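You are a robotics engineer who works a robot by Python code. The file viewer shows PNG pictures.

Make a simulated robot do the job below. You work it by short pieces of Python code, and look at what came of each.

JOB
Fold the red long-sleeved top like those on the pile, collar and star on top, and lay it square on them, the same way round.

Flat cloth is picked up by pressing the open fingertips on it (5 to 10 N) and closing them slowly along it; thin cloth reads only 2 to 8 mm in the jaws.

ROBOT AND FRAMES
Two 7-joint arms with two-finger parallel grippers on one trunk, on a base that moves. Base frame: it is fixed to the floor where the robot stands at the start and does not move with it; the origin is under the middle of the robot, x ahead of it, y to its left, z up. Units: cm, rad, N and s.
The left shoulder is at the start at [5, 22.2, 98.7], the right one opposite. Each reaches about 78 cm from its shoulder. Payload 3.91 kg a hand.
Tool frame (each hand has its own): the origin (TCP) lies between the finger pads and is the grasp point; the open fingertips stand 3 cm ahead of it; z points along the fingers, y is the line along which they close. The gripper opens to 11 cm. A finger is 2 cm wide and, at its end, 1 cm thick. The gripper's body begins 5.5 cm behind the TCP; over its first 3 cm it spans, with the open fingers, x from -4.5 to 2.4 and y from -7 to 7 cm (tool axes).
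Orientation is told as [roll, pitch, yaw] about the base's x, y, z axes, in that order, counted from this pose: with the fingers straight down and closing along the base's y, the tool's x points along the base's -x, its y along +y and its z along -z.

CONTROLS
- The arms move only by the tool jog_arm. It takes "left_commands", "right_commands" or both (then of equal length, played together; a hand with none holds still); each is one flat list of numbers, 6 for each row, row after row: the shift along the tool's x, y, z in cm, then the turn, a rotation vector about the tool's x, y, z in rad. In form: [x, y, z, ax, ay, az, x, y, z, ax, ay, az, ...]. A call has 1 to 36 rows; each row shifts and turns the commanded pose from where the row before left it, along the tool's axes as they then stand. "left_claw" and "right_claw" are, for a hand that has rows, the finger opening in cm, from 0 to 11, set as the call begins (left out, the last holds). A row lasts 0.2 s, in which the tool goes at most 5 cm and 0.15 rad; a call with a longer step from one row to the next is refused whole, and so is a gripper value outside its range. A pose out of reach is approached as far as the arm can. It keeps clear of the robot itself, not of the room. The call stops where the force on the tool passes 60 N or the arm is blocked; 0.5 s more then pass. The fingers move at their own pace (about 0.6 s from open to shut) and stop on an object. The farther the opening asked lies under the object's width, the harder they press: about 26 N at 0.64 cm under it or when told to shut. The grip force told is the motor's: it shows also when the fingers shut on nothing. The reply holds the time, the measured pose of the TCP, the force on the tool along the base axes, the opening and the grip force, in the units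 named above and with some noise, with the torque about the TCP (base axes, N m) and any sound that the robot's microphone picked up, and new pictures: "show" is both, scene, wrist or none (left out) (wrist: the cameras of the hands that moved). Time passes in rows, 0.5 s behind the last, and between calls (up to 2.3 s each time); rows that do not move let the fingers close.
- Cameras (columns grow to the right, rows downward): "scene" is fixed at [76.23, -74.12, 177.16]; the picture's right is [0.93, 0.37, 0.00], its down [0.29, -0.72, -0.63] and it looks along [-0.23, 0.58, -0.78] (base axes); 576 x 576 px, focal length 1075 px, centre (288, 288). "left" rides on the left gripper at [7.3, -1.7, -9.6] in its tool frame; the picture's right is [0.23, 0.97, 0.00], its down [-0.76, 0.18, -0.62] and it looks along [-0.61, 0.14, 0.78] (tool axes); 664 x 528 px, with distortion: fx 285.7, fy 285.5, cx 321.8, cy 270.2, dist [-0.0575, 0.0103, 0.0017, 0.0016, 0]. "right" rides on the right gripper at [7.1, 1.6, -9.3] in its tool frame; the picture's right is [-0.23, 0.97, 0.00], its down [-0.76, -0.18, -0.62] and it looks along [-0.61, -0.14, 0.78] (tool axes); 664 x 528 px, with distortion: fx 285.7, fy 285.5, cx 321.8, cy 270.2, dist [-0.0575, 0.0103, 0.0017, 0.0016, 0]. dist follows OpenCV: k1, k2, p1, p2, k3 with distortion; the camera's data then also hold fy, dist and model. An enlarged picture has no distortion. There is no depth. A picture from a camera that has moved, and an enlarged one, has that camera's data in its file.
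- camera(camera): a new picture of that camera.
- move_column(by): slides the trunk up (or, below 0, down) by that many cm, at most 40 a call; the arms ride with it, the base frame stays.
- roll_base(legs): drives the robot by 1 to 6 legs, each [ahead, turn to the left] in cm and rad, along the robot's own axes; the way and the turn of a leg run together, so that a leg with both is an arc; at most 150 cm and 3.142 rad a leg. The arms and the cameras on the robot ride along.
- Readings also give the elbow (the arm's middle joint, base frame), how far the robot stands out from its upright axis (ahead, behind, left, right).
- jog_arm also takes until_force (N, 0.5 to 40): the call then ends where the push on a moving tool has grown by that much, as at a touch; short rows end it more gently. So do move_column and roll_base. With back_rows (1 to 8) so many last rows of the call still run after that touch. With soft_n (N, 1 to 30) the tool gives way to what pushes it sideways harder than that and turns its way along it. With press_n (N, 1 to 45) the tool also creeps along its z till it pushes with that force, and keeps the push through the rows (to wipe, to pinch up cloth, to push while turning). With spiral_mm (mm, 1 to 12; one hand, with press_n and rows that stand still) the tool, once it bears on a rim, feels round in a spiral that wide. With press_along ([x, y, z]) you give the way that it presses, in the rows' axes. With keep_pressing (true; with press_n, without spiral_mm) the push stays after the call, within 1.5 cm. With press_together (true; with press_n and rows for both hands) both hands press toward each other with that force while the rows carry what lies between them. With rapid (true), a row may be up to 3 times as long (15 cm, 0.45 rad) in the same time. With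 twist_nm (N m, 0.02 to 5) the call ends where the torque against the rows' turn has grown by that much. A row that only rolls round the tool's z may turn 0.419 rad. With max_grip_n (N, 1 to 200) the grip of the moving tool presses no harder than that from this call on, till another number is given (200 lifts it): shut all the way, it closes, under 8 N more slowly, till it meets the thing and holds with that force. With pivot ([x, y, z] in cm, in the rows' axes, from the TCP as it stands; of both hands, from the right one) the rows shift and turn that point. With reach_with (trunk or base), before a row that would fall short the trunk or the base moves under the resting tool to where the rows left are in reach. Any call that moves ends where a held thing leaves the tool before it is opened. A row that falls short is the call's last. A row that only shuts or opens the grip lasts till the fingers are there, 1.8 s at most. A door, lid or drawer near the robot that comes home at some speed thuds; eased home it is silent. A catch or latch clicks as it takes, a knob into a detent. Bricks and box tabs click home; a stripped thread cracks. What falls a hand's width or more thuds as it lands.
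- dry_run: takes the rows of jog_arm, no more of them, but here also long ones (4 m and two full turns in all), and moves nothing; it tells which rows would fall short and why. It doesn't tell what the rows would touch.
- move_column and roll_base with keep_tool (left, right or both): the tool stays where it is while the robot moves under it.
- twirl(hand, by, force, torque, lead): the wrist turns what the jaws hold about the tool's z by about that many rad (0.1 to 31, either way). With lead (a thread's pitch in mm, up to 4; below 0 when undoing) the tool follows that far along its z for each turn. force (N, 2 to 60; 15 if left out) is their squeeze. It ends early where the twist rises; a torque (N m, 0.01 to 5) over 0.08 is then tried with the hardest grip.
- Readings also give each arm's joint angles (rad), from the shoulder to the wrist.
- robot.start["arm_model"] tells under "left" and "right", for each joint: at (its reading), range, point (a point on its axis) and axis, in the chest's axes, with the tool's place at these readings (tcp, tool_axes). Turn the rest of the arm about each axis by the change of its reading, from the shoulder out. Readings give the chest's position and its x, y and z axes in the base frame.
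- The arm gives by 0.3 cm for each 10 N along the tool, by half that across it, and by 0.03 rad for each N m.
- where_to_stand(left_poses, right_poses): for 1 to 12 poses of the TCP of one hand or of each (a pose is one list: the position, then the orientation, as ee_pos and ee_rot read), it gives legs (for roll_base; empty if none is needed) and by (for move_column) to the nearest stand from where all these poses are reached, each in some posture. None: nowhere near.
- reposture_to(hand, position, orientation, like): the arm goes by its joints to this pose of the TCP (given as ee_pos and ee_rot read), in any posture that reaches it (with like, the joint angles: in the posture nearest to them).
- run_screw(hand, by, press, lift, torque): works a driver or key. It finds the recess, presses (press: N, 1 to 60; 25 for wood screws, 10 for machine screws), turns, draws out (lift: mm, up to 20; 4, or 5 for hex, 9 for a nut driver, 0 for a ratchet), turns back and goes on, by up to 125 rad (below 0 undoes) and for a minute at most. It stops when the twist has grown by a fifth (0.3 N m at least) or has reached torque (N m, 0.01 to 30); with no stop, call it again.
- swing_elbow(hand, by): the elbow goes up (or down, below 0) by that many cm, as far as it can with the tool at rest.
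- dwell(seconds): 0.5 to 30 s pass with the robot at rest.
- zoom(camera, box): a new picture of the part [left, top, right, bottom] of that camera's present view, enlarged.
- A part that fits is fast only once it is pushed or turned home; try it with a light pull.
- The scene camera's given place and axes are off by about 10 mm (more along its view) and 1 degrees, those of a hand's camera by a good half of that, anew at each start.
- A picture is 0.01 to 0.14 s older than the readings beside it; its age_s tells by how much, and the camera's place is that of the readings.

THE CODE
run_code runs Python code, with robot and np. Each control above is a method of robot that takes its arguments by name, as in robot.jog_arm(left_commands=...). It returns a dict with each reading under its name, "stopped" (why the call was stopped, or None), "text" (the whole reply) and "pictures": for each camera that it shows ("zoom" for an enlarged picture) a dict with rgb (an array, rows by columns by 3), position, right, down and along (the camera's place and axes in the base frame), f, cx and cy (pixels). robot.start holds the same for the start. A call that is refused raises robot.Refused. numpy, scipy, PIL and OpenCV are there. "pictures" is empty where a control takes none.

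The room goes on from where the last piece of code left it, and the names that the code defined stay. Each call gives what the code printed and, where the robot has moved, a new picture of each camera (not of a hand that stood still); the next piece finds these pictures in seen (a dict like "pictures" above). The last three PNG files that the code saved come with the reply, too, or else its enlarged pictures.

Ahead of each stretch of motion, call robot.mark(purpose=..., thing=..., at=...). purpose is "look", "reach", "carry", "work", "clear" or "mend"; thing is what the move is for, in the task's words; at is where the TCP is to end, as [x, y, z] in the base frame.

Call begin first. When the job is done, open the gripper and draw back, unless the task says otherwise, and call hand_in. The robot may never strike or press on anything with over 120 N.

Request:
begin()

```text
The code runs in /workdir/runs/start0.
time: 0.0
left_ee_pos: [46.41, 3.6, 103.66]
left_ee_rot: [-0.002, 0.0, 0.0]
left_ft_force: [0.0, 0.0, 0.0]
left_wrist_torque: [0.0, 0.0, 0.0]
left_finger_gap: 11.0
left_grasp_force: 0.0
left_joint angles: [2.276, 0.166, -1.89, 1.152, -0.869, 1.705, -2.222]
left_elbow: [28.0, 25.3, 117.5]
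right_ee_pos: [38.95, -30.56, 103.82]
right_ee_rot: [0.0, 0.0, 0.0]
right_ft_force: [0.0, 0.0, 0.0]
right_wrist_torque: [0.0, 0.0, 0.0]
right_finger_gap: 11.0
right_grasp_force: 0.2
right_joint angles: [-0.293, 2.358, 0.595, 1.662, -0.81, 1.649, -2.663]
right_elbow: [12.9, -42.5, 119.2]
trunk travel left (down, up): [-22.9, 25.3]
robot x, y, heading: [-0.33, 0.06, 0.001]
stands out: [51.0, 29.0, 32.0, 50.0]
chest position: [-0.0, -0.0, 98.73]
chest axes: [[1.0, 0.0, 0.0], [0.0, 1.0, 0.0], [0.0, 0.0, 1.0]]
at 0 s; pictures: scene, right, left
```

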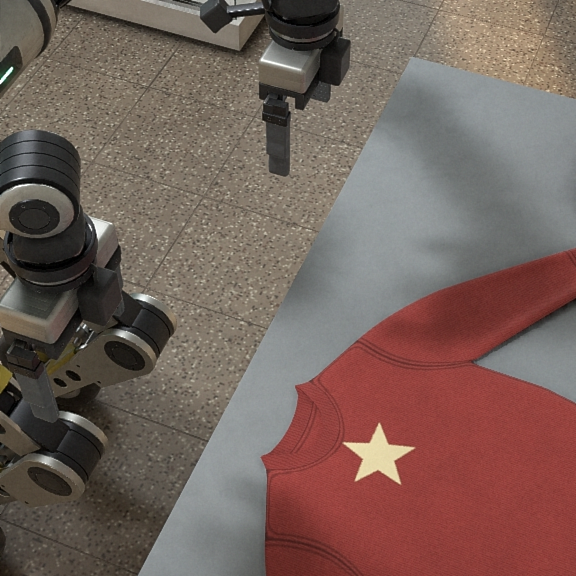

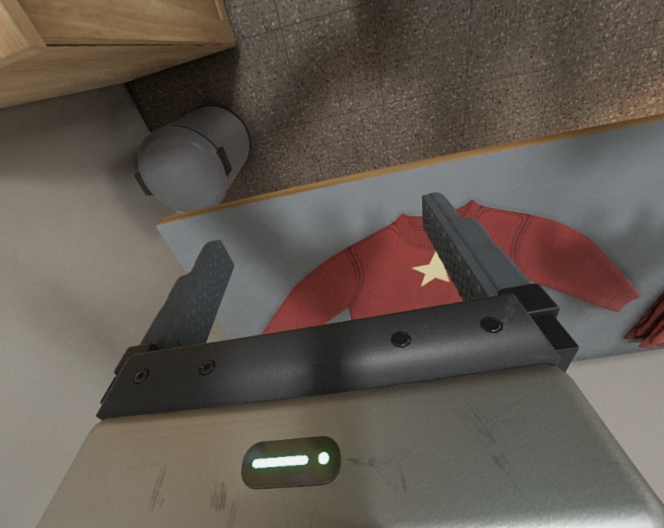

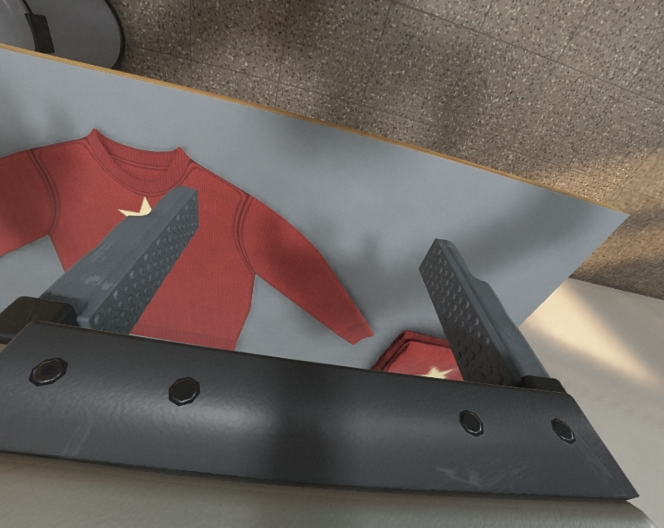

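```python
s=robot.start
print(s.keys())
for k,v in s['pictures'].items():
    print(k,{a:(b if a!='rgb' else b.shape) for a,b in v.items()})
print(s['arm_model'])
from PIL import Image
for k in ['scene','left','right']:
    Image.fromarray(s['pictures'][k]['rgb']).resize((s['pictures'][k]['rgb'].shape[1]*2,s['pictures'][k]['rgb'].shape[0]*2),Image.LANCZOS).save(f'{k}0.png')
```

```text
dict_keys(['stopped', 'text', 'time', 'left_ee_pos', 'left_ee_rot', 'left_ft_force', 'left_wrist_torque', 'left_finger_gap', 'left_grasp_force', 'left_joint angles', 'left_elbow', 'right_ee_pos', 'right_ee_rot', 'right_ft_force', 'right_wrist_torque', 'right_finger_gap', 'right_grasp_force', 'right_joint angles', 'right_elbow', 'trunk travel left (down, up)', 'robot x, y, heading', 'stands out', 'chest position', 'chest axes', 'pictures', 'arm_model'])
scene {'position': array([ 76.23, -74.12, 177.16]), 'right': array([0.9284, 0.3715, 0.    ]), 'down': array([ 0.29  , -0.7246, -0.6252]), 'along': array([-0.2323,  0.5804, -0.7805]), 'f': 1074.8, 'cx': 288.0, 'cy': 288.0, 'age_s': 0.112, 'rgb': (576, 576, 3)}
right {'position': array([ 31.85, -28.91, 113.08]), 'right': array([2.271e-01, 9.738e-01, 3.000e-04]), 'down': array([ 0.7606, -0.1776,  0.6245]), 'along': array([ 0.6082, -0.1416, -0.7811]), 'f': 285.7, 'cx': 321.8, 'cy': 270.2, 'fy': 285.5, 'dist': array([-0.0575,  0.0103,  0.0017,  0.0016,  0.    ]), 'model': 'radial', 'age_s': 0.05, 'rgb': (528, 664, 3)}
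left {'position': array([ 39.19,   1.81, 113.18]), 'right': array([-0.2274,  0.9738, -0.0023]), 'down': array([0.7601, 0.179 , 0.6246]), 'along': array([ 0.6087,  0.1402, -0.7809]), 'f': 285.7, 'cx': 321.8, 'cy': 270.2, 'fy': 285.5, 'dist': array([-0.0575,  0.0103,  0.0017,  0.0016,  0.    ]), 'model': 'radial', 'age_s': 0.028, 'rgb': (528, 664, 3)}
{'left': {'at': [2.27608, 0.16581, -1.88949, 1.15104, -0.86848, 1.70484, -2.22215], 'range': [[-1.15192, 2.96706], [-0.40143, 2.56563], [-2.56563, 2.56563], [0.03491, 2.51327], [-2.86234, 2.86234], [-2.00713, 2.00713], [-3.00197, 3.00197]], 'point': [[5.0, 15.78, 0.0], [5.0, 22.22, 0.0], [11.7, 23.7, 5.71], [27.99, 25.26, 18.75], [34.64, 19.07, 21.28], [46.4, 3.63, 23.93], [46.4, 3.62, 18.43]], 'axis': [[0.0, -1.0, 0.0], [-0.6482, 0.0, 0.7615], [-0.751, -0.1651, -0.6393], [0.5762, 0.309, -0.7566], [-0.6005, 0.788, -0.1355], [0.7954, 0.6061, -0.0006], [-0.0007, 0.0018, 1.0]], 'slides': [False, False, False, False, False, False, False], 'tcp': [46.41, 3.6, 4.93], 'tool_axes': [[-1.0, 0.0003, -0.0007], [0.0003, 1.0, -0.0018], [0.0007, -0.0018, -1.0]]}, 'right': {'at': [-0.29287, 2.35707, 0.59568, 1.66103, -0.80983, 1.64951, -2.66285], 'range': [[-1.15192, 2.96706], [-0.40143, 2.56563], [-2.56563, 2.56563], [0.03491, 2.51327], [-2.86234, 2.86234], [-2.00713, 2.00713], [-3.00197, 3.00197]], 'point': [[5.0, -15.78, 0.0], [5.0, -22.22, 0.0], [6.82, -28.53, 6.05], [12.89, -42.45, 20.45], [21.62, -39.56, 22.55], [38.95, -30.57, 24.09], [38.95, -30.57, 18.59]], 'axis': [[0.0, -1.0, 0.0], [-0.9574, 0.0, 0.2887], [0.2043, -0.7065, 0.6776], [-0.3684, 0.5858, 0.7219], [0.8848, 0.4592, 0.0789], [-0.4606, 0.8876, -0.0001], [0.0003, 0.0, -1.0]], 'slides': [False, False, False, False, False, False, False], 'tcp': [38.95, -30.57, 5.09], 'tool_axes':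 [[-1.0, 0.0001, -0.0003], [0.0001, 1.0, 0.0], [0.0003, 0.0, -1.0]]}}
at 0 s; pictures: scene0.png, left0.png, right0.png
```

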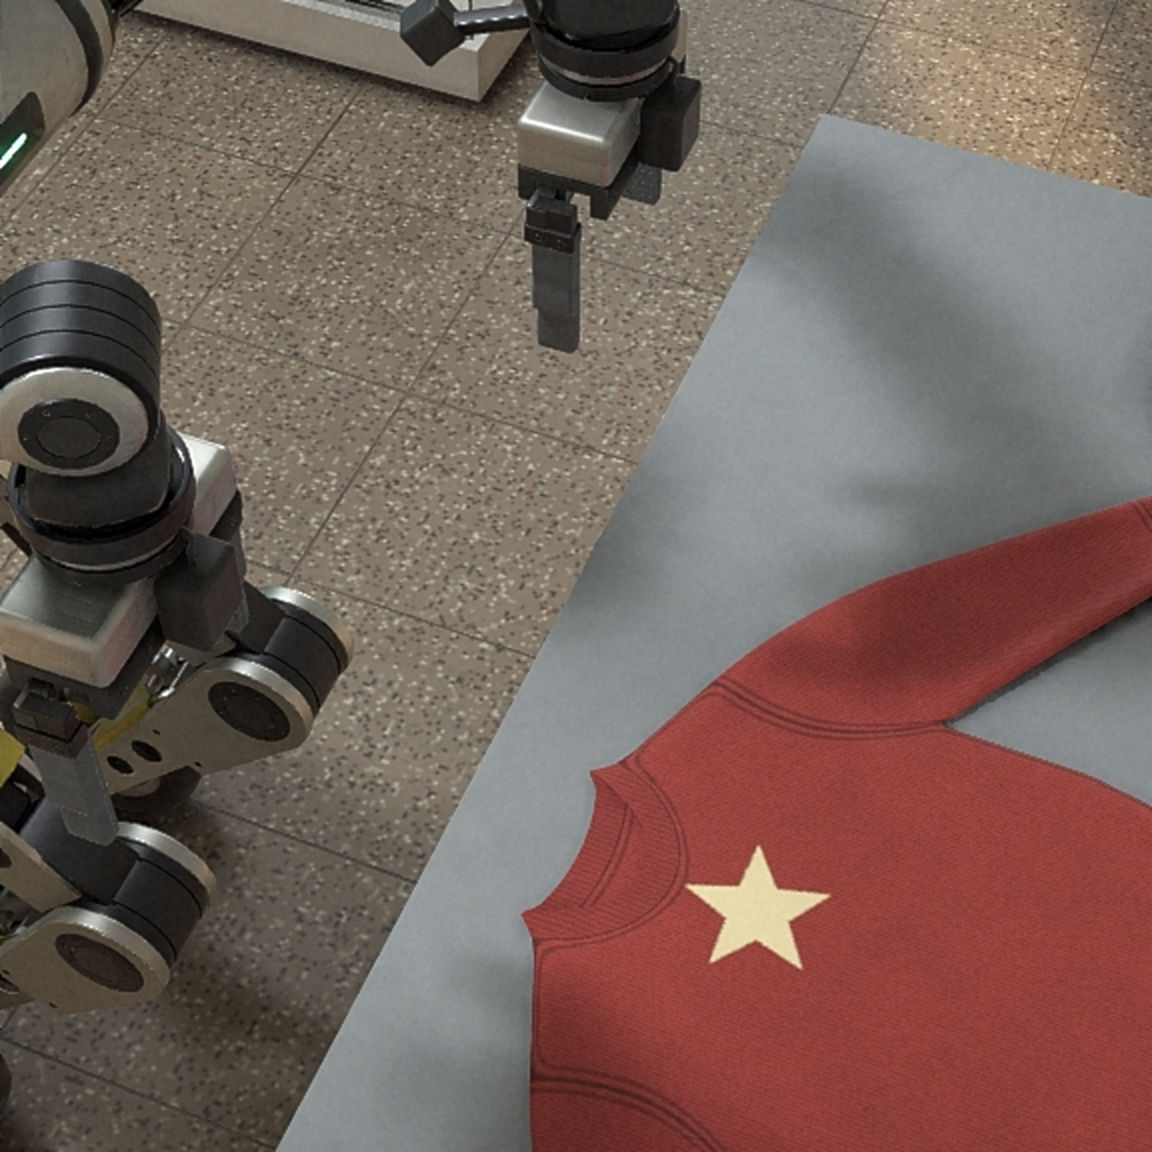

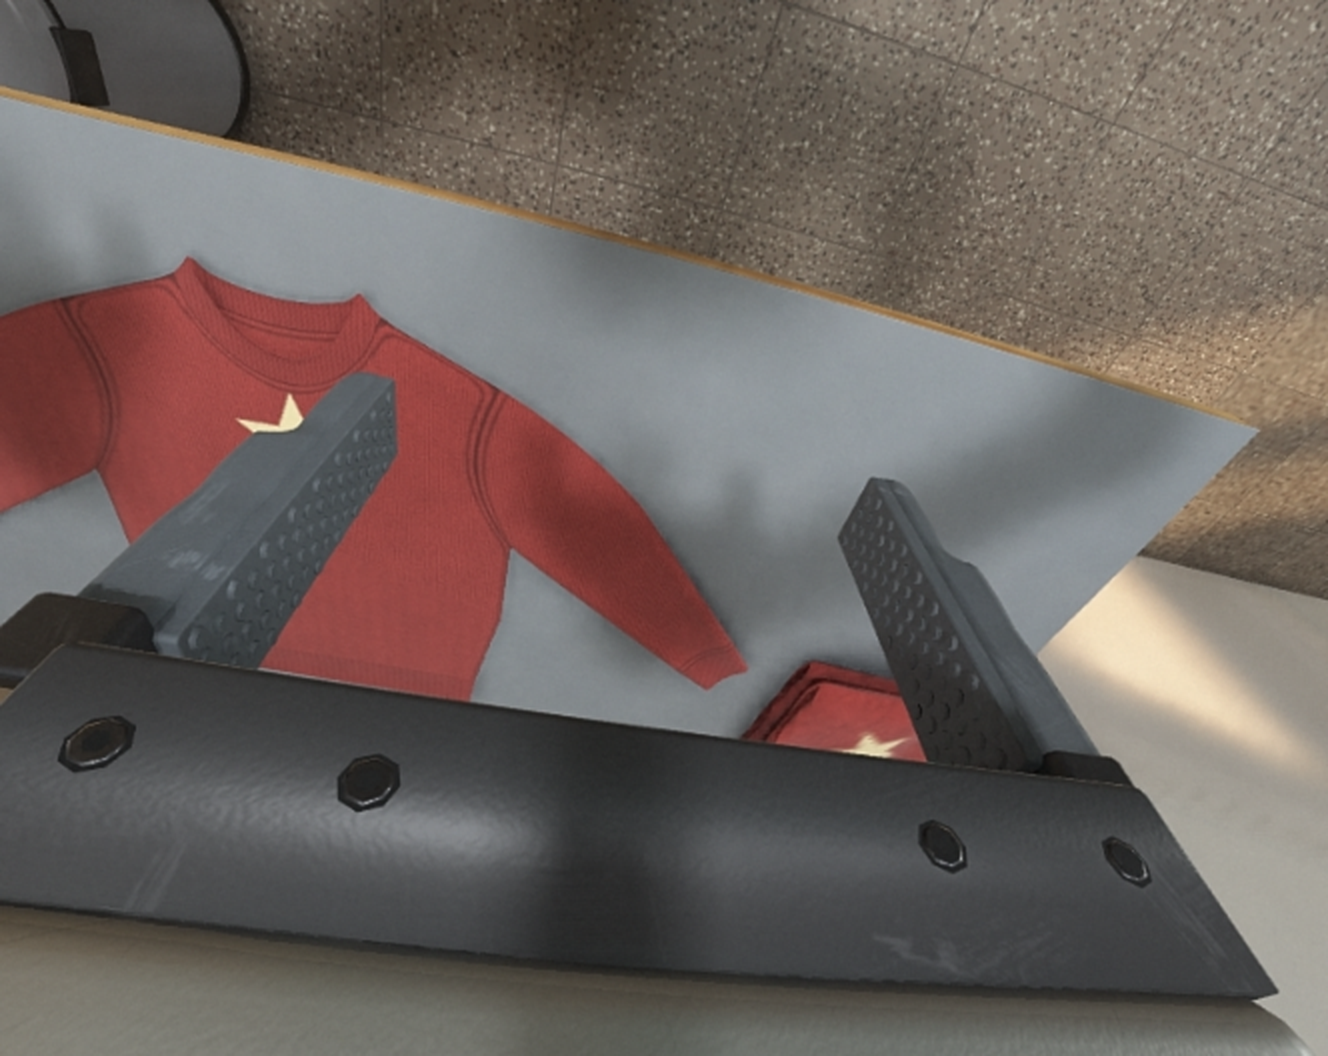

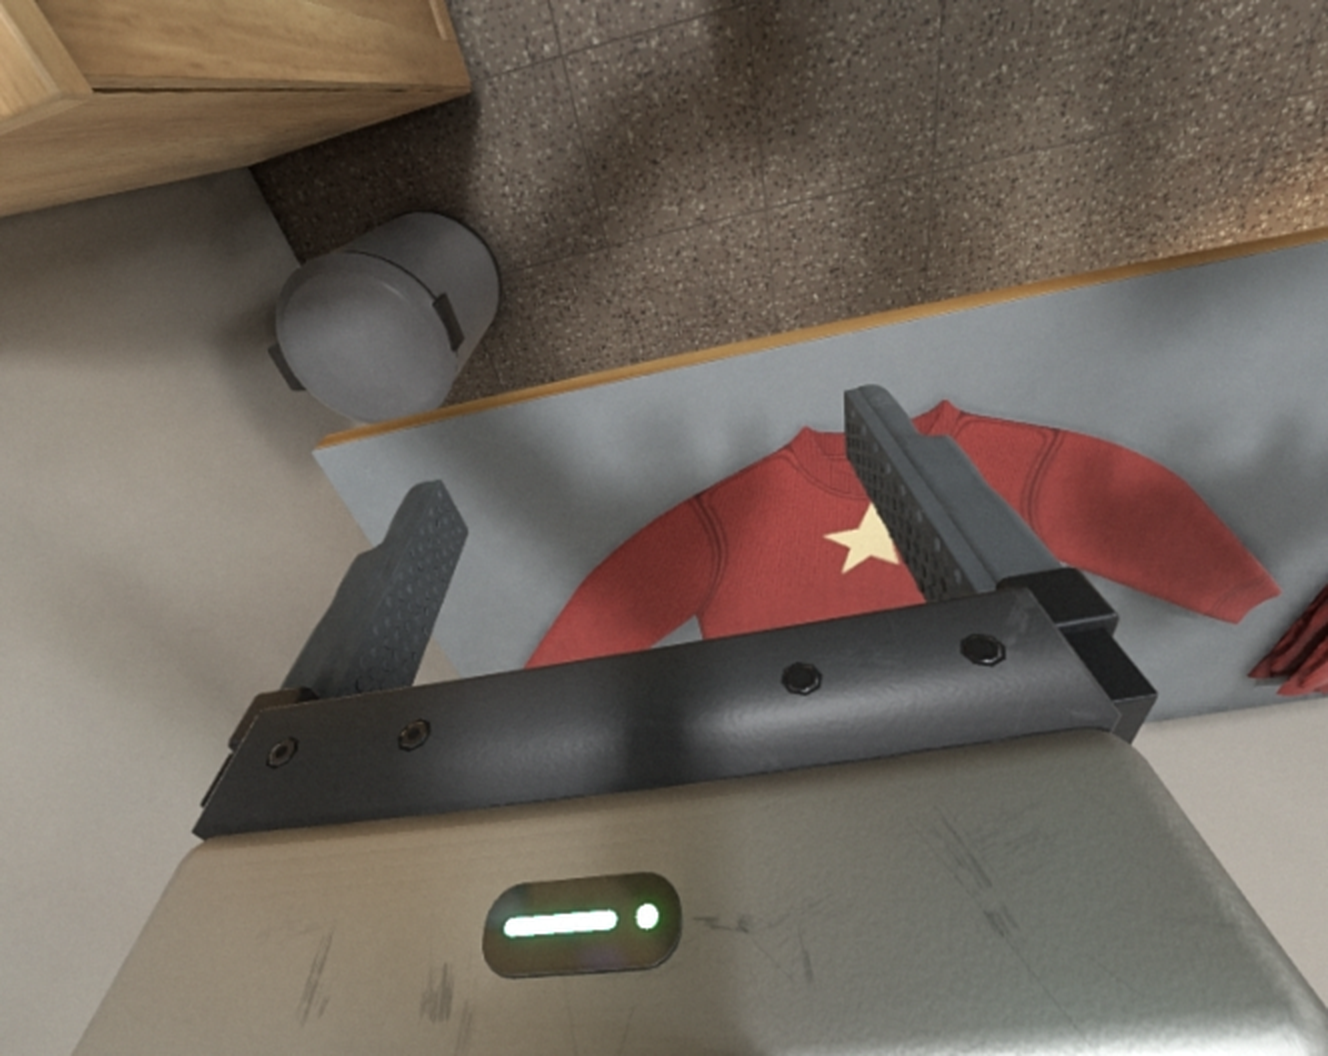

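```python
import cv2
from scipy.spatial.transform import Rotation as Rot
def ray(c,u,v):
    if 'dist' in c and c['dist'] is not None:
        K=np.array([[c['f'],0,c['cx']],[0,c.get('fy',c['f']),c['cy']],[0,0,1]])
        p=cv2.undistortPointsIter(np.array([[[u,v]]],float),K,np.array(c['dist'],float),None,None,(3,50,1e-9))[0,0]
        x,y=p
    else:
        x=(u-c['cx'])/c['f'];y=(v-c['cy'])/c['f']
    d=np.array(c['along'])+x*np.array(c['right'])+y*np.array(c['down'])
    return np.array(c['position'],float),d/np.linalg.norm(d)
def onz(c,u,v,z):
    o,d=ray(c,u,v); return o+d*(z-o[2])/d[2]
def tri(obs):
    A=np.zeros((3,3));b=np.zeros(3)
    rs=[ray(*o) for o in obs]
    for o,d in rs:
        M=np.eye(3)-np.outer(d,d);A+=M;b+=M@o
    p=np.linalg.solve(A,b)
    return p,[round(float(np.linalg.norm(np.cross(p-o,d))),2) for o,d in rs]
def proj(c,P):
    P=np.asarray(P,float)-np.array(c['position'])
    z=P@np.array(c['along']);x=P@np.array(c['right'])/z;y=P@np.array(c['down'])/z
    if 'dist' in c and c['dist'] is not None:
        k1,k2,p1,p2,k3=c['dist'];r2=x*x+y*y
        f=1+k1*r2+k2*r2*r2+k3*r2**3
        xd=x*f+2*p1*x*y+p2*(r2+2*x*x);yd=y*f+p1*(r2+2*y*y)+2*p2*x*y
        bad=(z<=0)|(r2>4)
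        u=c['f']*xd+c['cx'];v=c.get('fy',c['f'])*yd+c['cy']
    else:
        bad=z<=0
        u=c['f']*x+c['cx'];v=c['f']*y+c['cy']
    return np.where(bad,-1e4,u),np.where(bad,-1e4,v)
def top(c,z,xr=(40,125),yr=(-80,80),sc=8,grid=10,name=None):
    # picture: up=+x, left=+y
    xs=np.arange(xr[1],xr[0],-1/sc);ys=np.arange(yr[1],yr[0],-1/sc)
    X,Y=np.meshgrid(xs,ys,indexing='ij')
    u,v=proj(c,np.stack([X,Y,np.full_like(X,z)],-1))
    im=cv2.remap(c['rgb'],u.astype(np.float32),v.astype(np.float32),cv2.INTER_CUBIC)
    im=np.ascontiguousarray(im)
    if grid:
        ov=im.copy()
        for x in range(int(np.ceil(xr[0]/grid)*grid),int(xr[1])+1,grid):
            r=int(round((xr[1]-x)*sc));cv2.line(ov,(0,r),(im.shape[1],r),(0,255,255),1)
        for y in range(int(np.ceil(yr[0]/grid)*grid),int(yr[1])+1,grid):
            q=int(round((yr[1]-y)*sc));cv2.line(ov,(q,0),(q,im.shape[0]),(0,255,255),1)
        im=cv2.addWeighted(ov,0.35,im,0.65,0)
        for x in range(int(np.ceil(xr[0]/grid)*grid),int(xr[1])+1,grid):
            r=int(round((xr[1]-x)*sc));cv2.putText(im,str(x),(2,r-2),0,0.45,(255,255,0),1)
        for y in range(int(np.ceil(yr[0]/grid)*grid),int(yr[1])+1,grid):
            q=int(round((yr[1]-y)*sc));cv2.putText(im,str(y),(q+2,12),0,0.45,(255,255,0),1)
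    if name: Image.fromarray(im).save(name)
    return im
P0=s['pictures'];S,L,R=P0['scene'],P0['left'],P0['right']
print('collarL',tri([(S,591/2,771/2),(L,360/2,294/2),(R,946/2,401/2)]))
print('collarR',tri([(S,522/2,914/2),(L,189/2,257/2),(R,806/2,427/2)]))
print('armpitL',tri([(S,947/2,723/2),(L,511/2,548/2)]))
print('armpitR',tri([(R,697/2,615/2),(L,97/2,470/2)]))
print('cuff',tri([(R,1279/2,594/2),(L,747/2,670/2)]),tri([(R,1239/2,624/2),(L,707/2,689/2)]))
print('corner',tri([(S,823/2,114/2),(L,1258/2,431/2)]))
print('star',tri([(S,686/2,885/2),(L,290/2,394/2)]),tri([(S,709/2,962/2),(L,237/2,419/2),(R,824/2,537/2)]))
```

```text
collarL (array([ 52.34504034, -12.76296456,  77.65841291]), [0.21, 0.19, 0.03])
collarR (array([ 52.16357785, -22.46405125,  77.92634969]), [0.34, 0.35, 0.26])
armpitL (array([69.97520337, -2.13020348, 77.68509253]), [0.1, 0.1])
armpitR (array([ 68.25297131, -32.62275544,  78.68901245]), [0.4, 0.4])
cuff (array([81.85490482, 22.64110484, 75.72181486]), [0.48, 0.48]) (array([84.15675976, 18.99700619, 76.89786898]), [0.57, 0.57])
corner (array([46.81656889, 47.76282023, 77.31899608]), [0.99, 0.99])
star (array([ 59.84645762, -17.78341359,  78.03064673]), [0.11, 0.11]) (array([ 62.3977791 , -21.55361782,  77.9851268 ]), [0.19, 0.27, 0.33])
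at 0 s; pictures: none, as the robot has not moved
```

```python
ZT=77.5
top(S,ZT,xr=(35,125),yr=(-85,65),name='a.png');top(L,ZT,xr=(35,125),yr=(-85,65),name='b.png');top(R,ZT,xr=(35,125),yr=(-85,65),name='c.png');
```

```text
at 0 s; pictures: a.png, b.png, c.png
```

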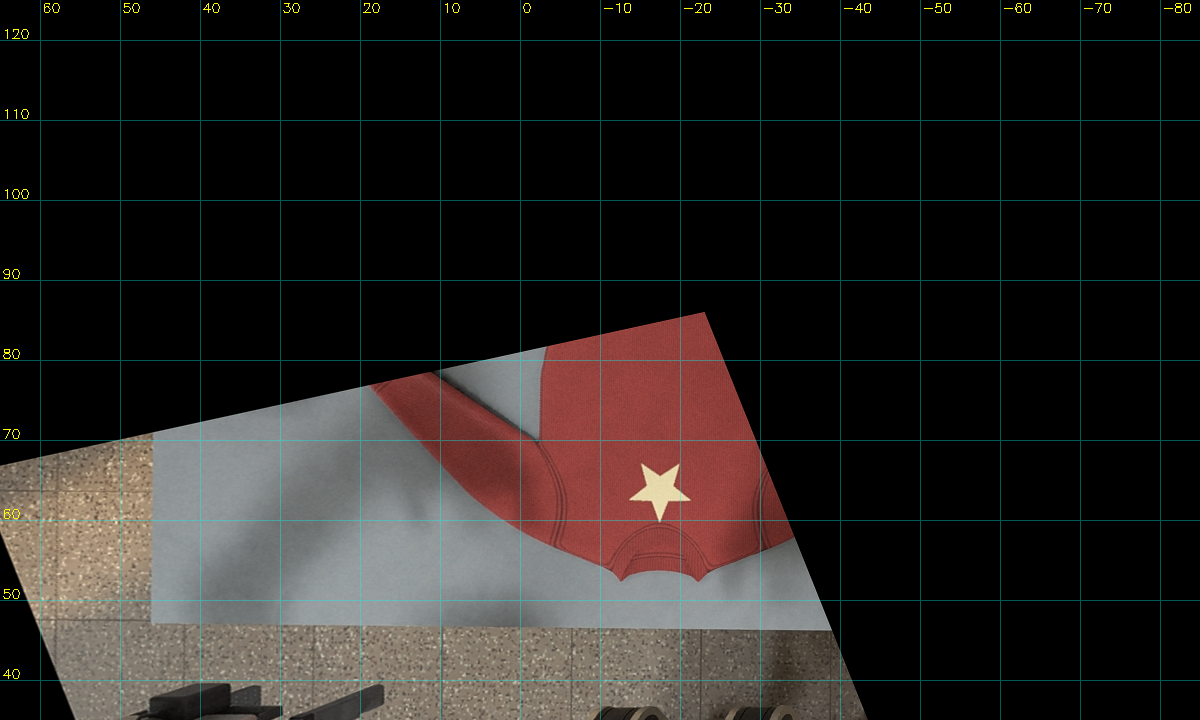

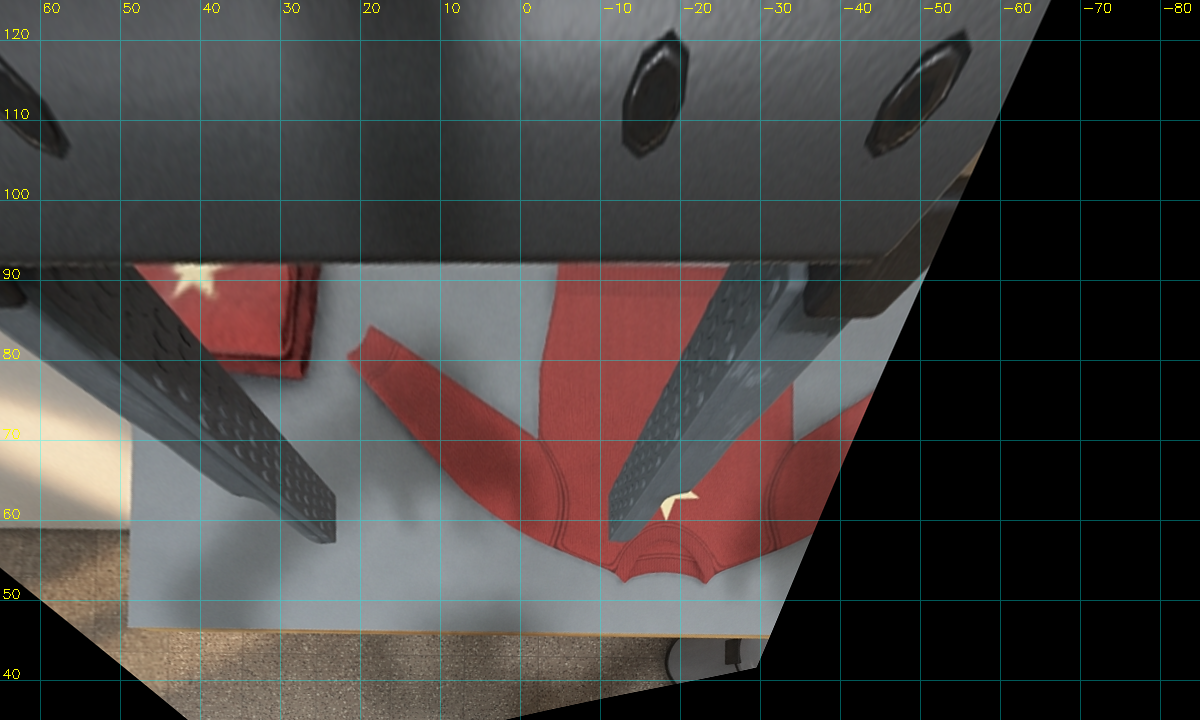

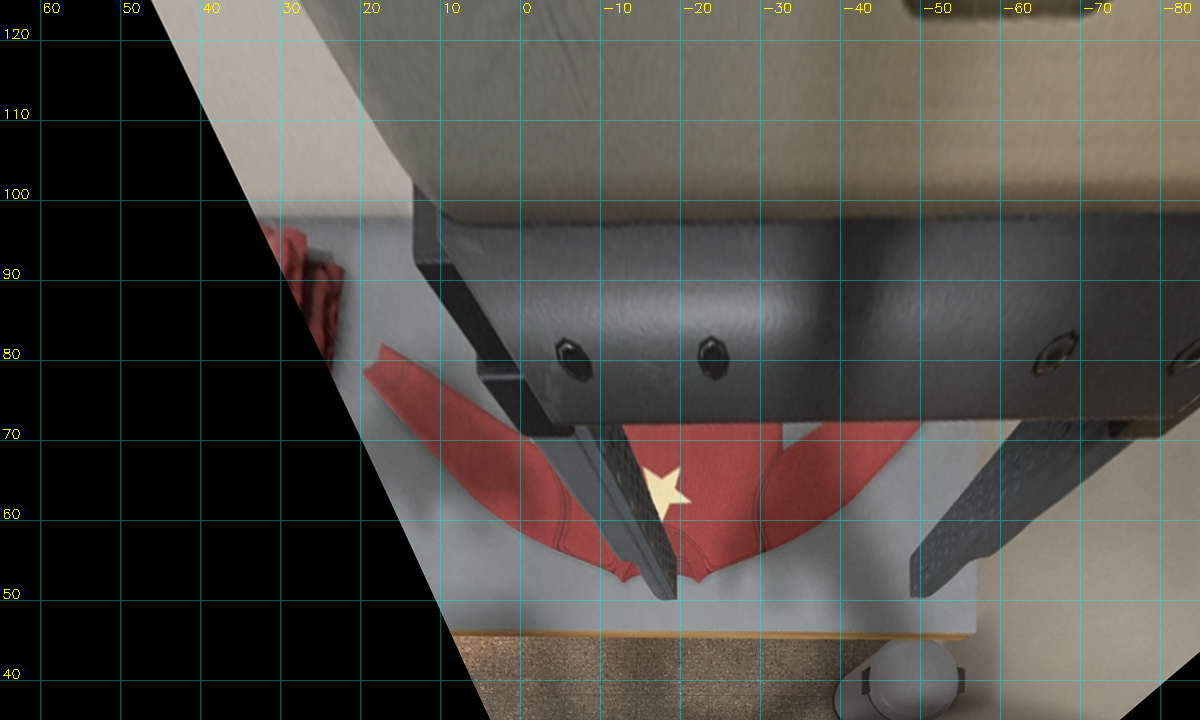

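```python
z1=robot.zoom(camera='left',box=[350,300,490,410])
z2=robot.zoom(camera='right',box=[580,260,664,370])
z3=robot.zoom(camera='left',box=[100,260,280,380])
```

```text
at 0 s; pictures: 002_zoom.png, 003_zoom.png, 004_zoom.png
```

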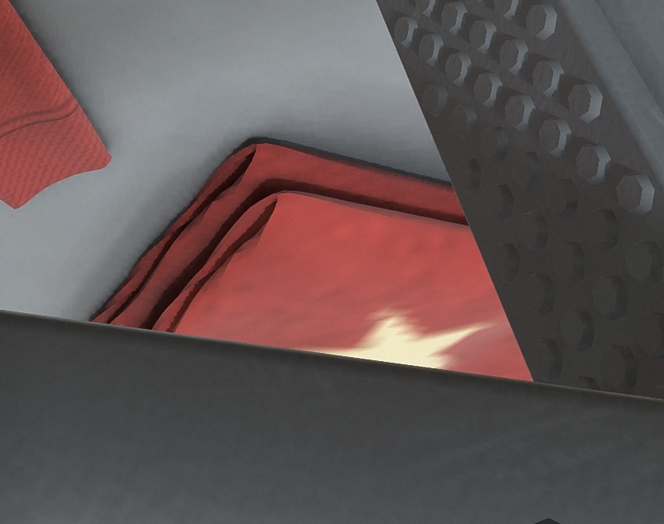

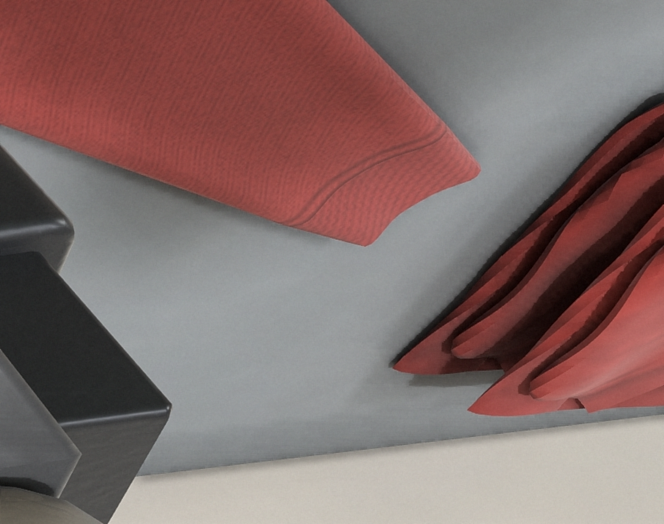

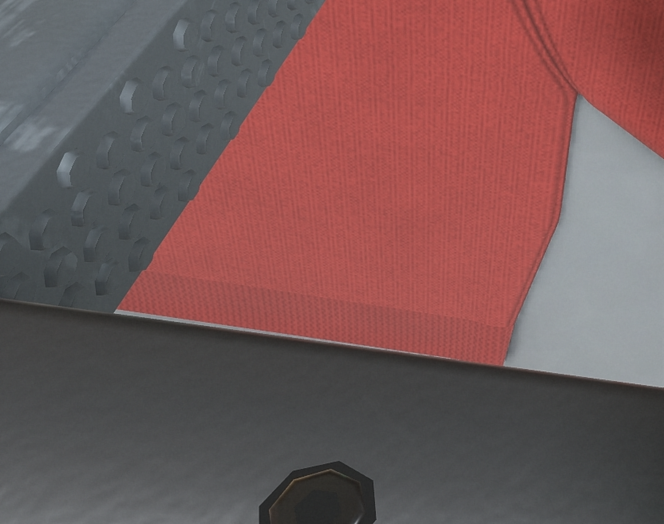

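```python
print('back wall/floor',onz(L,570,278,0),onz(L,663,300,0))
print('right wall/floor',onz(R,125,83,0),onz(R,150,130,0))
print('cabinet',onz(R,235,46,0))
print('table far',onz(R,580,360,ZT),onz(R,660,349,ZT))
for z in [20,30,40,50,60]:
    print(z,onz(S,122,353,z).round(1),onz(S,48,480,z).round(1),onz(S,176,325,z).round(1),onz(S,108,440,z).round(1))
for lp,rp in [([89,-8,80.5,0,0,0],[89,-28,80.5,0,0,0]),([56,-8,80.5,0,0,0],[56,-28,80.5,0,0,0]),([85,42,86,0,0,0],[85,24,86,0,0,0])]:
    print(robot.where_to_stand(left_poses=[lp],right_poses=[rp]))
z1=robot.zoom(camera='scene',box=[0,230,260,576])
```

```text
back wall/floor [101.87801411 152.80444387   0.        ] [102.75019606 222.50172122   0.        ]
right wall/floor [ 2.39451319e+01 -9.66801136e+01  1.42108547e-14] [ 39.81265563 -96.72067726   0.        ]
cabinet [ 24.09002312 -55.6401583    0.        ]
table far [97.91986397 15.40336687 77.5       ] [98.15162196 32.48392186 77.5       ]
20 [ 7.4 17.9 20. ] [ 7.9 -9.3 20. ] [13.7 27.1 20. ] [13.5  1.1 20. ]
30 [11.8 12.1 30. ] [ 12.3 -13.4  30. ] [17.7 20.7 30. ] [17.5 -3.7 30. ]
40 [16.2  6.2 40. ] [ 16.6 -17.5  40. ] [21.7 14.3 40. ] [21.5 -8.5 40. ]
50 [20.6  0.3 50. ] [ 21.  -21.7  50. ] [25.6  7.8 50. ] [ 25.5 -13.3  50. ]
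60 [25.  -5.5 60. ] [ 25.3 -25.8  60. ] [29.6  1.4 60. ] [ 29.5 -18.1  60. ]
{'stopped': None, 'text': 'legs: [[0.0, -0.38], [40.39, 0.0], [0.0, 0.38]]\nby: -10.0', 'legs': [[0.0, -0.38], [40.39, 0.0], [0.0, 0.38]], 'by': -10.0, 'pictures': {}}
{'stopped': None, 'text': 'legs: [[15.0, 0.0]]\nby: 0.0', 'legs': [[15.0, 0.0]], 'by': 0.0, 'pictures': {}}
{'stopped': None, 'text': 'legs: [[0.0, 0.785], [53.03, 0.0], [0.0, -0.785]]\nby: -10.0', 'legs': [[0.0, 0.785], [53.03, 0.0], [0.0, -0.785]], 'by': -10.0, 'pictures': {}}
at 0 s; pictures: scene, 008_zoom.png
```

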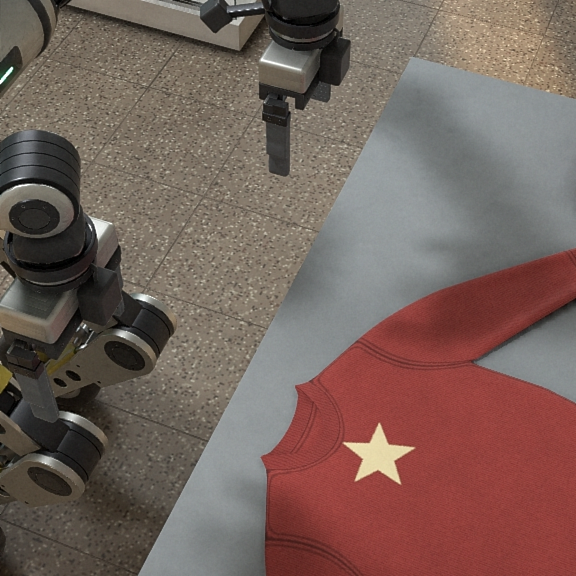

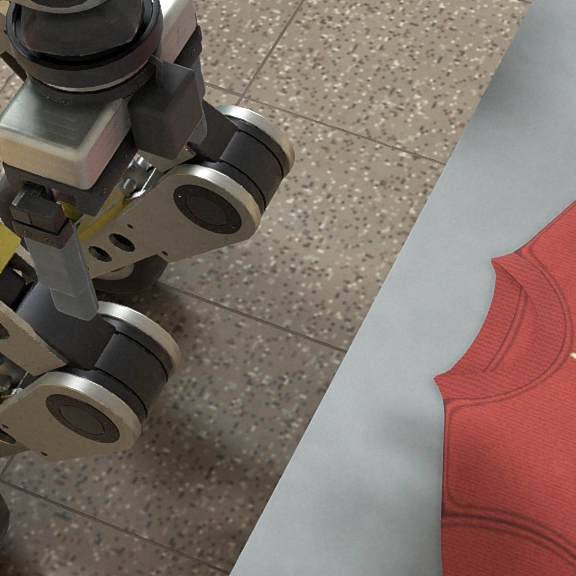

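```python
R0=np.diag([-1.,1,-1])
def RM(rpy): return Rot.from_euler('xyz',rpy).as_matrix()@R0
def RPY(M): return Rot.from_matrix(M@R0).as_euler('xyz')
ST=dict(s)
def upd(r,pr=True):
    for k,v in r.items():
        if k not in('pictures',): ST[k]=v
    if pr: brief(r)
    return r
def brief(r):
    if r.get('stopped'): print('STOPPED',r['stopped'])
    for h in('left','right'):
        if h+'_ee_pos' in r:
            print(h,np.round(r[h+'_ee_pos'],2),np.round(r[h+'_ee_rot'],3),'F',r.get(h+'_ft_force'),'gap',r.get(h+'_finger_gap'),'gf',r.get(h+'_grasp_force'),'q',np.round(r.get(h+'_joint angles'),2),'el',r.get(h+'_elbow'))
    print('base',r.get('robot x, y, heading'),'chest',r.get('chest position'),'t',r.get('time'))
robot.mark(purpose='look',thing='pile of folded tops',at=[59,30.5,103.7])
r=robot.roll_base(legs=[[21,0.5]]);upd(r,False);print(r['text'])
```

```text
time: 2.1
left_ee_pos: [59.42, 30.66, 103.71]
left_ee_rot: [-0.002, 0.0, 0.501]
left_ft_force: [-1.5, -0.4, 2.7]
left_wrist_torque: [0.15, -0.14, -0.03]
left_finger_gap: 11.0
left_grasp_force: 0.1
left_joint angles: [2.276, 0.166, -1.888, 1.148, -0.869, 1.707, -2.222]
left_elbow: [32.9, 40.8, 117.5]
right_ee_pos: [69.27, -2.89, 103.79]
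right_ee_rot: [0.0, 0.0, 0.501]
right_ft_force: [0.1, -0.3, -0.2]
right_wrist_torque: [0.1, 0.17, 0.09]
right_finger_gap: 11.0
right_grasp_force: 0.1
right_joint angles: [-0.293, 2.356, 0.595, 1.662, -0.81, 1.649, -2.662]
right_elbow: [52.1, -25.9, 119.2]
trunk travel left (down, up): [-22.9, 25.3]
robot x, y, heading: [20.21, 5.03, 0.501]
stands out: [51.0, 29.0, 32.0, 50.0]
chest position: [20.43, 5.2, 98.73]
chest axes: [[0.877, 0.4804, 0.0], [-0.4804, 0.877, -0.0001], [-0.0001, 0.0001, 1.0]]
at 2 s; pictures: scene, right, left
```

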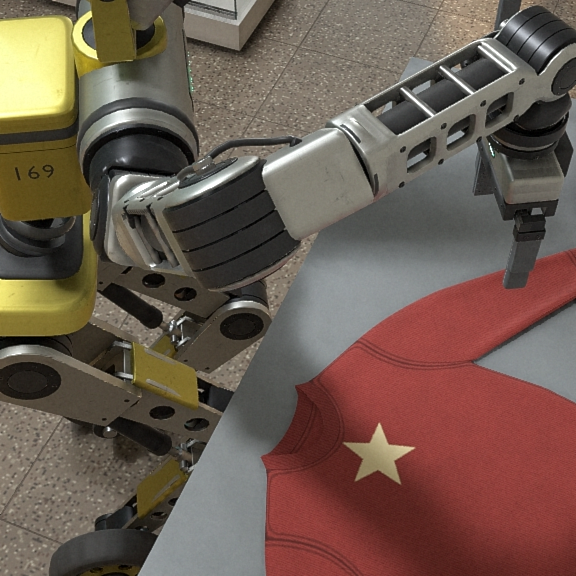

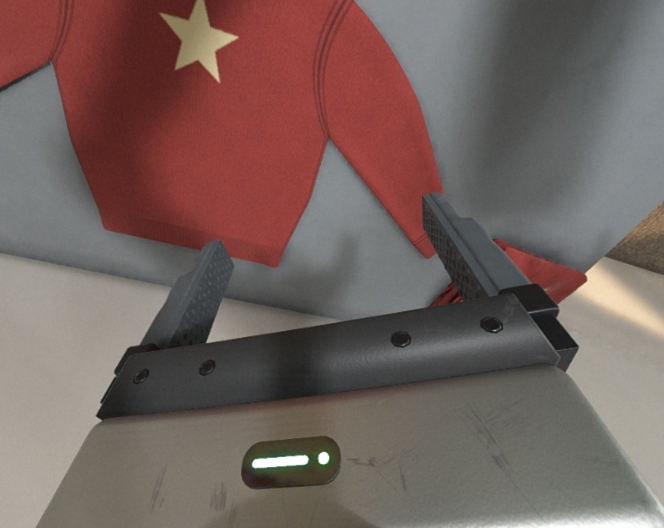

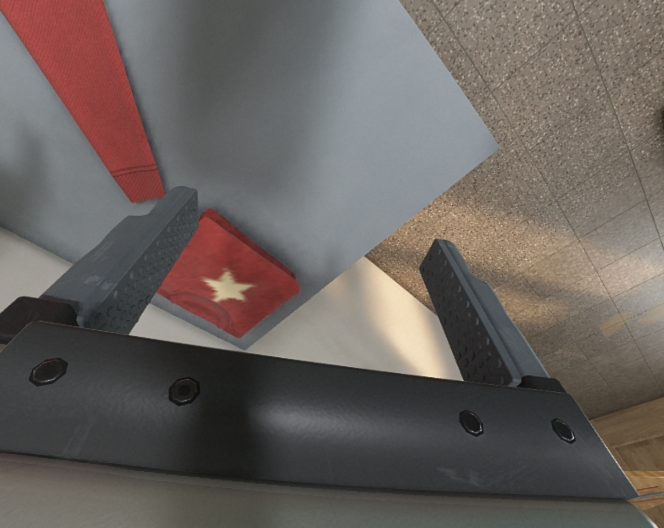

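```python
P1=dict(seen)
zp=robot.zoom(camera='left',box=[140,195,320,355])['pictures']['zoom']
zr=robot.zoom(camera='right',box=[420,210,600,330])['pictures']['zoom']
Image.fromarray(zp['rgb']).resize((zp['rgb'].shape[1]*2,zp['rgb'].shape[0]*2),Image.LANCZOS).save('a.png')
Image.fromarray(zr['rgb']).resize((zr['rgb'].shape[1]*2,zr['rgb'].shape[0]*2),Image.LANCZOS).save('b.png')
top(P1['right'],ZT,xr=(45,105),yr=(-60,55),sc=10,name='c.png');
```

```text
at 2 s; pictures: a.png, b.png, c.png
```

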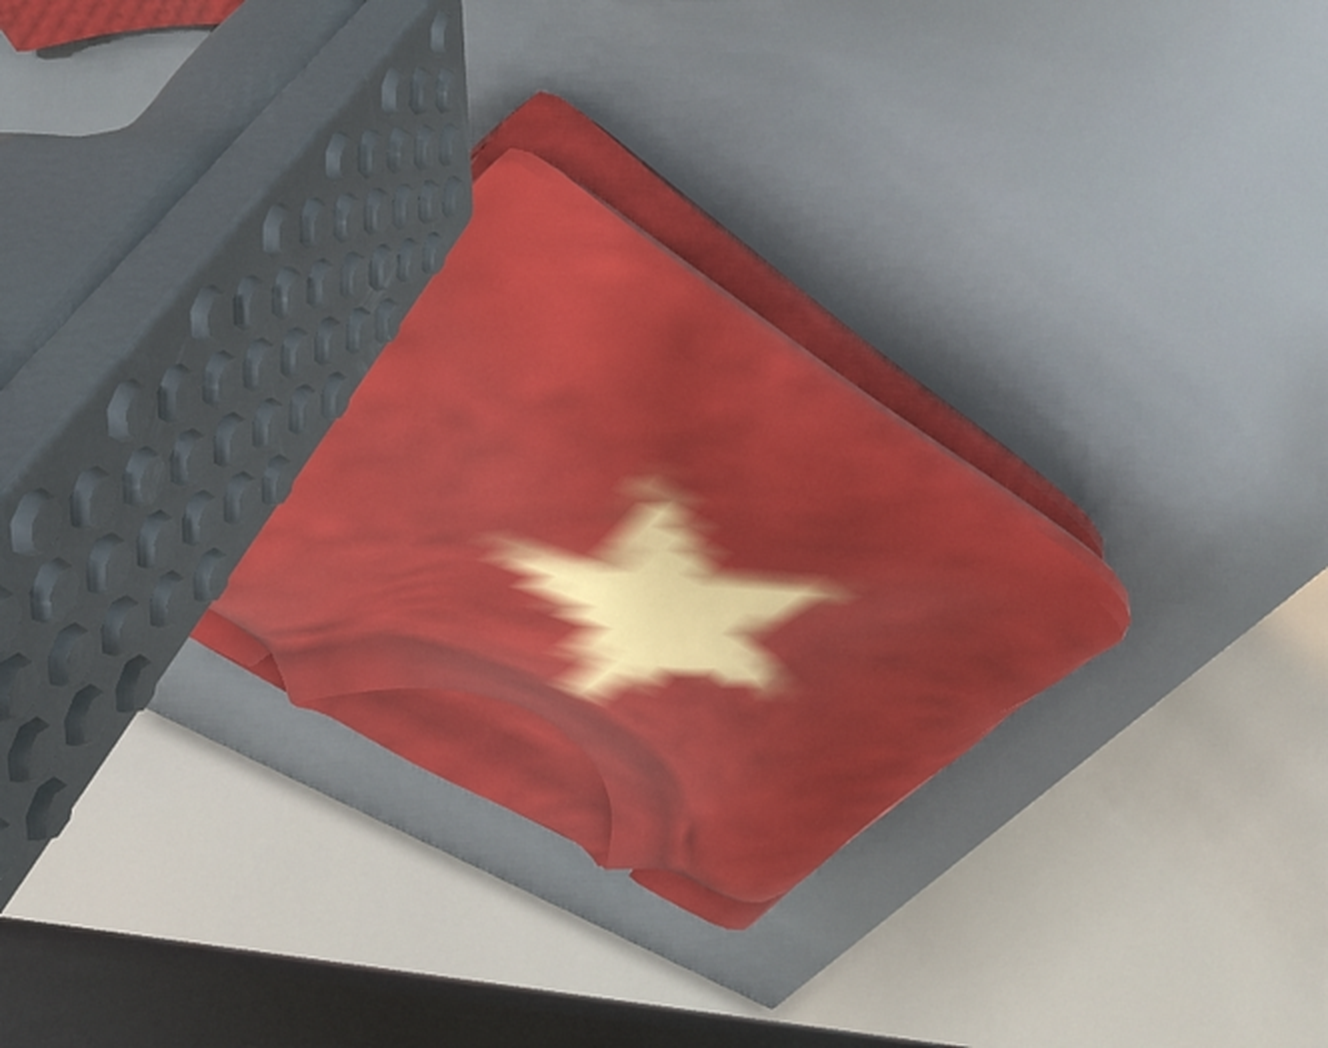

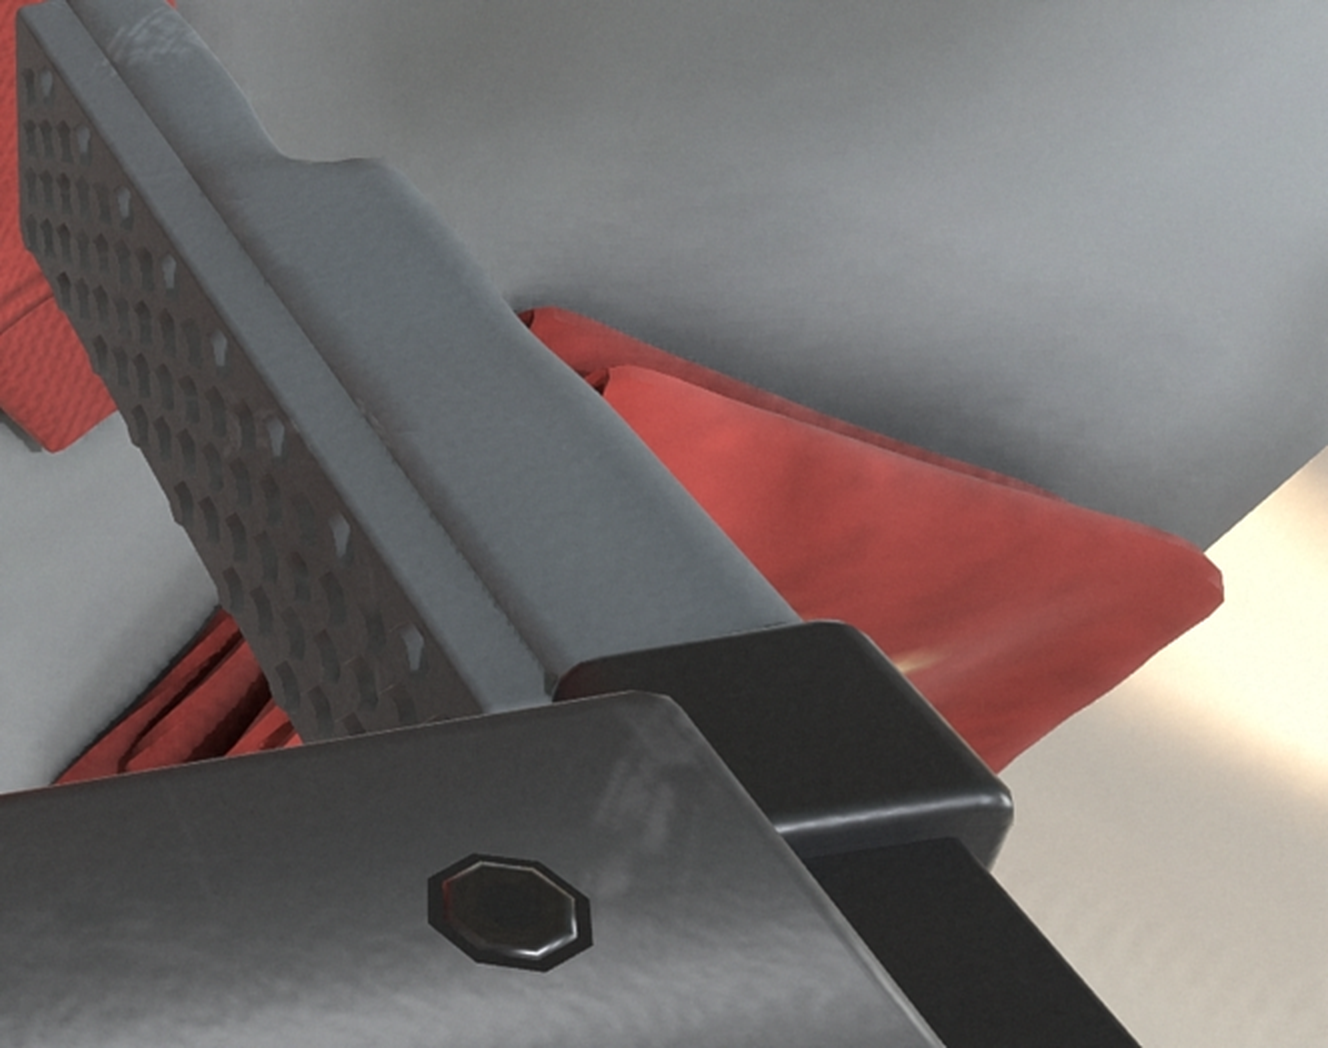

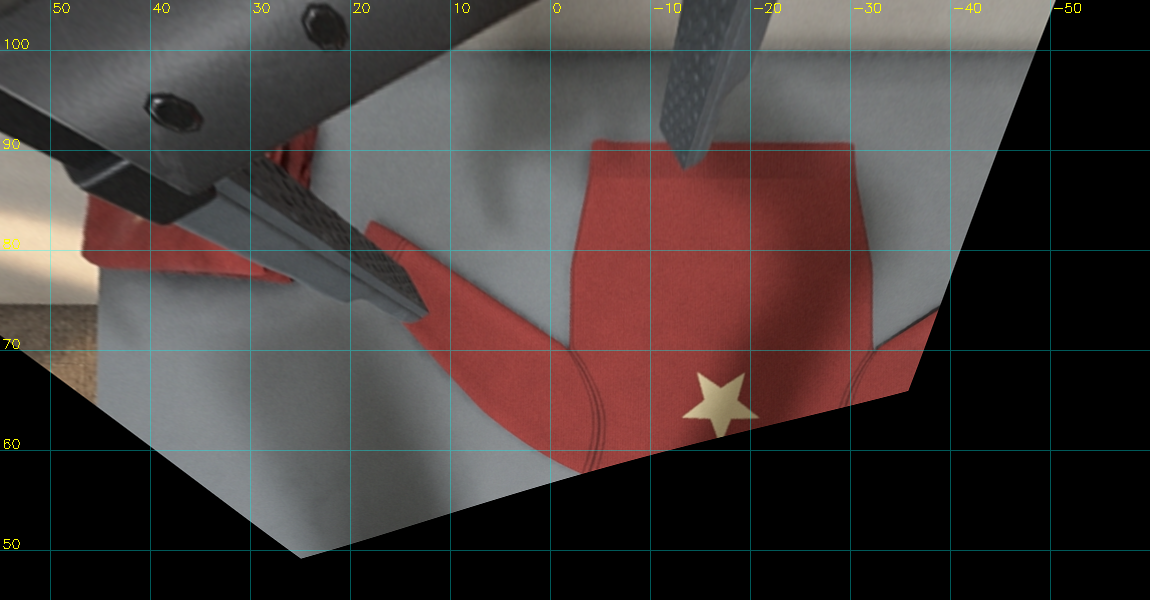

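```python
print({k:v for k,v in zp.items() if k!='rgb'})
print('top NR',tri([(zp,520/2,150/2),(zr,625/2,367/2),(L,410,342)]))
print('bot NR',tri([(zp,543/2,92/2),(zr,548/2,307/2),(L,405,331)]))
print('top NL',tri([(zp,1130/2,605/2),(zr,1223/2,585/2)]))
print('table FL',onz(zp,772/2,1008/2,ZT), 'NL',onz(P1['left'],498,148,ZT))
top(zp,81.5,xr=(70,102),yr=(18,50),sc=28,grid=2,name='a.png');
top(P1['left'],ZT,xr=(40,105),yr=(-10,55),sc=14,grid=5,name='b.png');
```

```text
{'position': array([ 53.9 ,  25.57, 113.24]), 'right': array([-0.6675,  0.7445, -0.0035]), 'down': array([0.5802, 0.5231, 0.6243]), 'along': array([ 0.4666,  0.4148, -0.7812]), 'f': 907.6, 'cx': 632.7, 'cy': 246.9, 'age_s': 0.039}
top NR (array([76.22881929, 26.0286499 , 81.27312092]), [0.15, 0.55, 0.6])
bot NR (array([76.44277937, 25.78918924, 78.74984378]), [0.17, 0.48, 0.54])
top NL (array([78.0339104 , 42.75565506, 80.36211399]), [0.25, 0.25])
table FL [102.01883937  46.92952966  77.5       ] NL [46.68471511 47.69982384 77.5       ]
at 2 s; pictures: a.png, b.png
```

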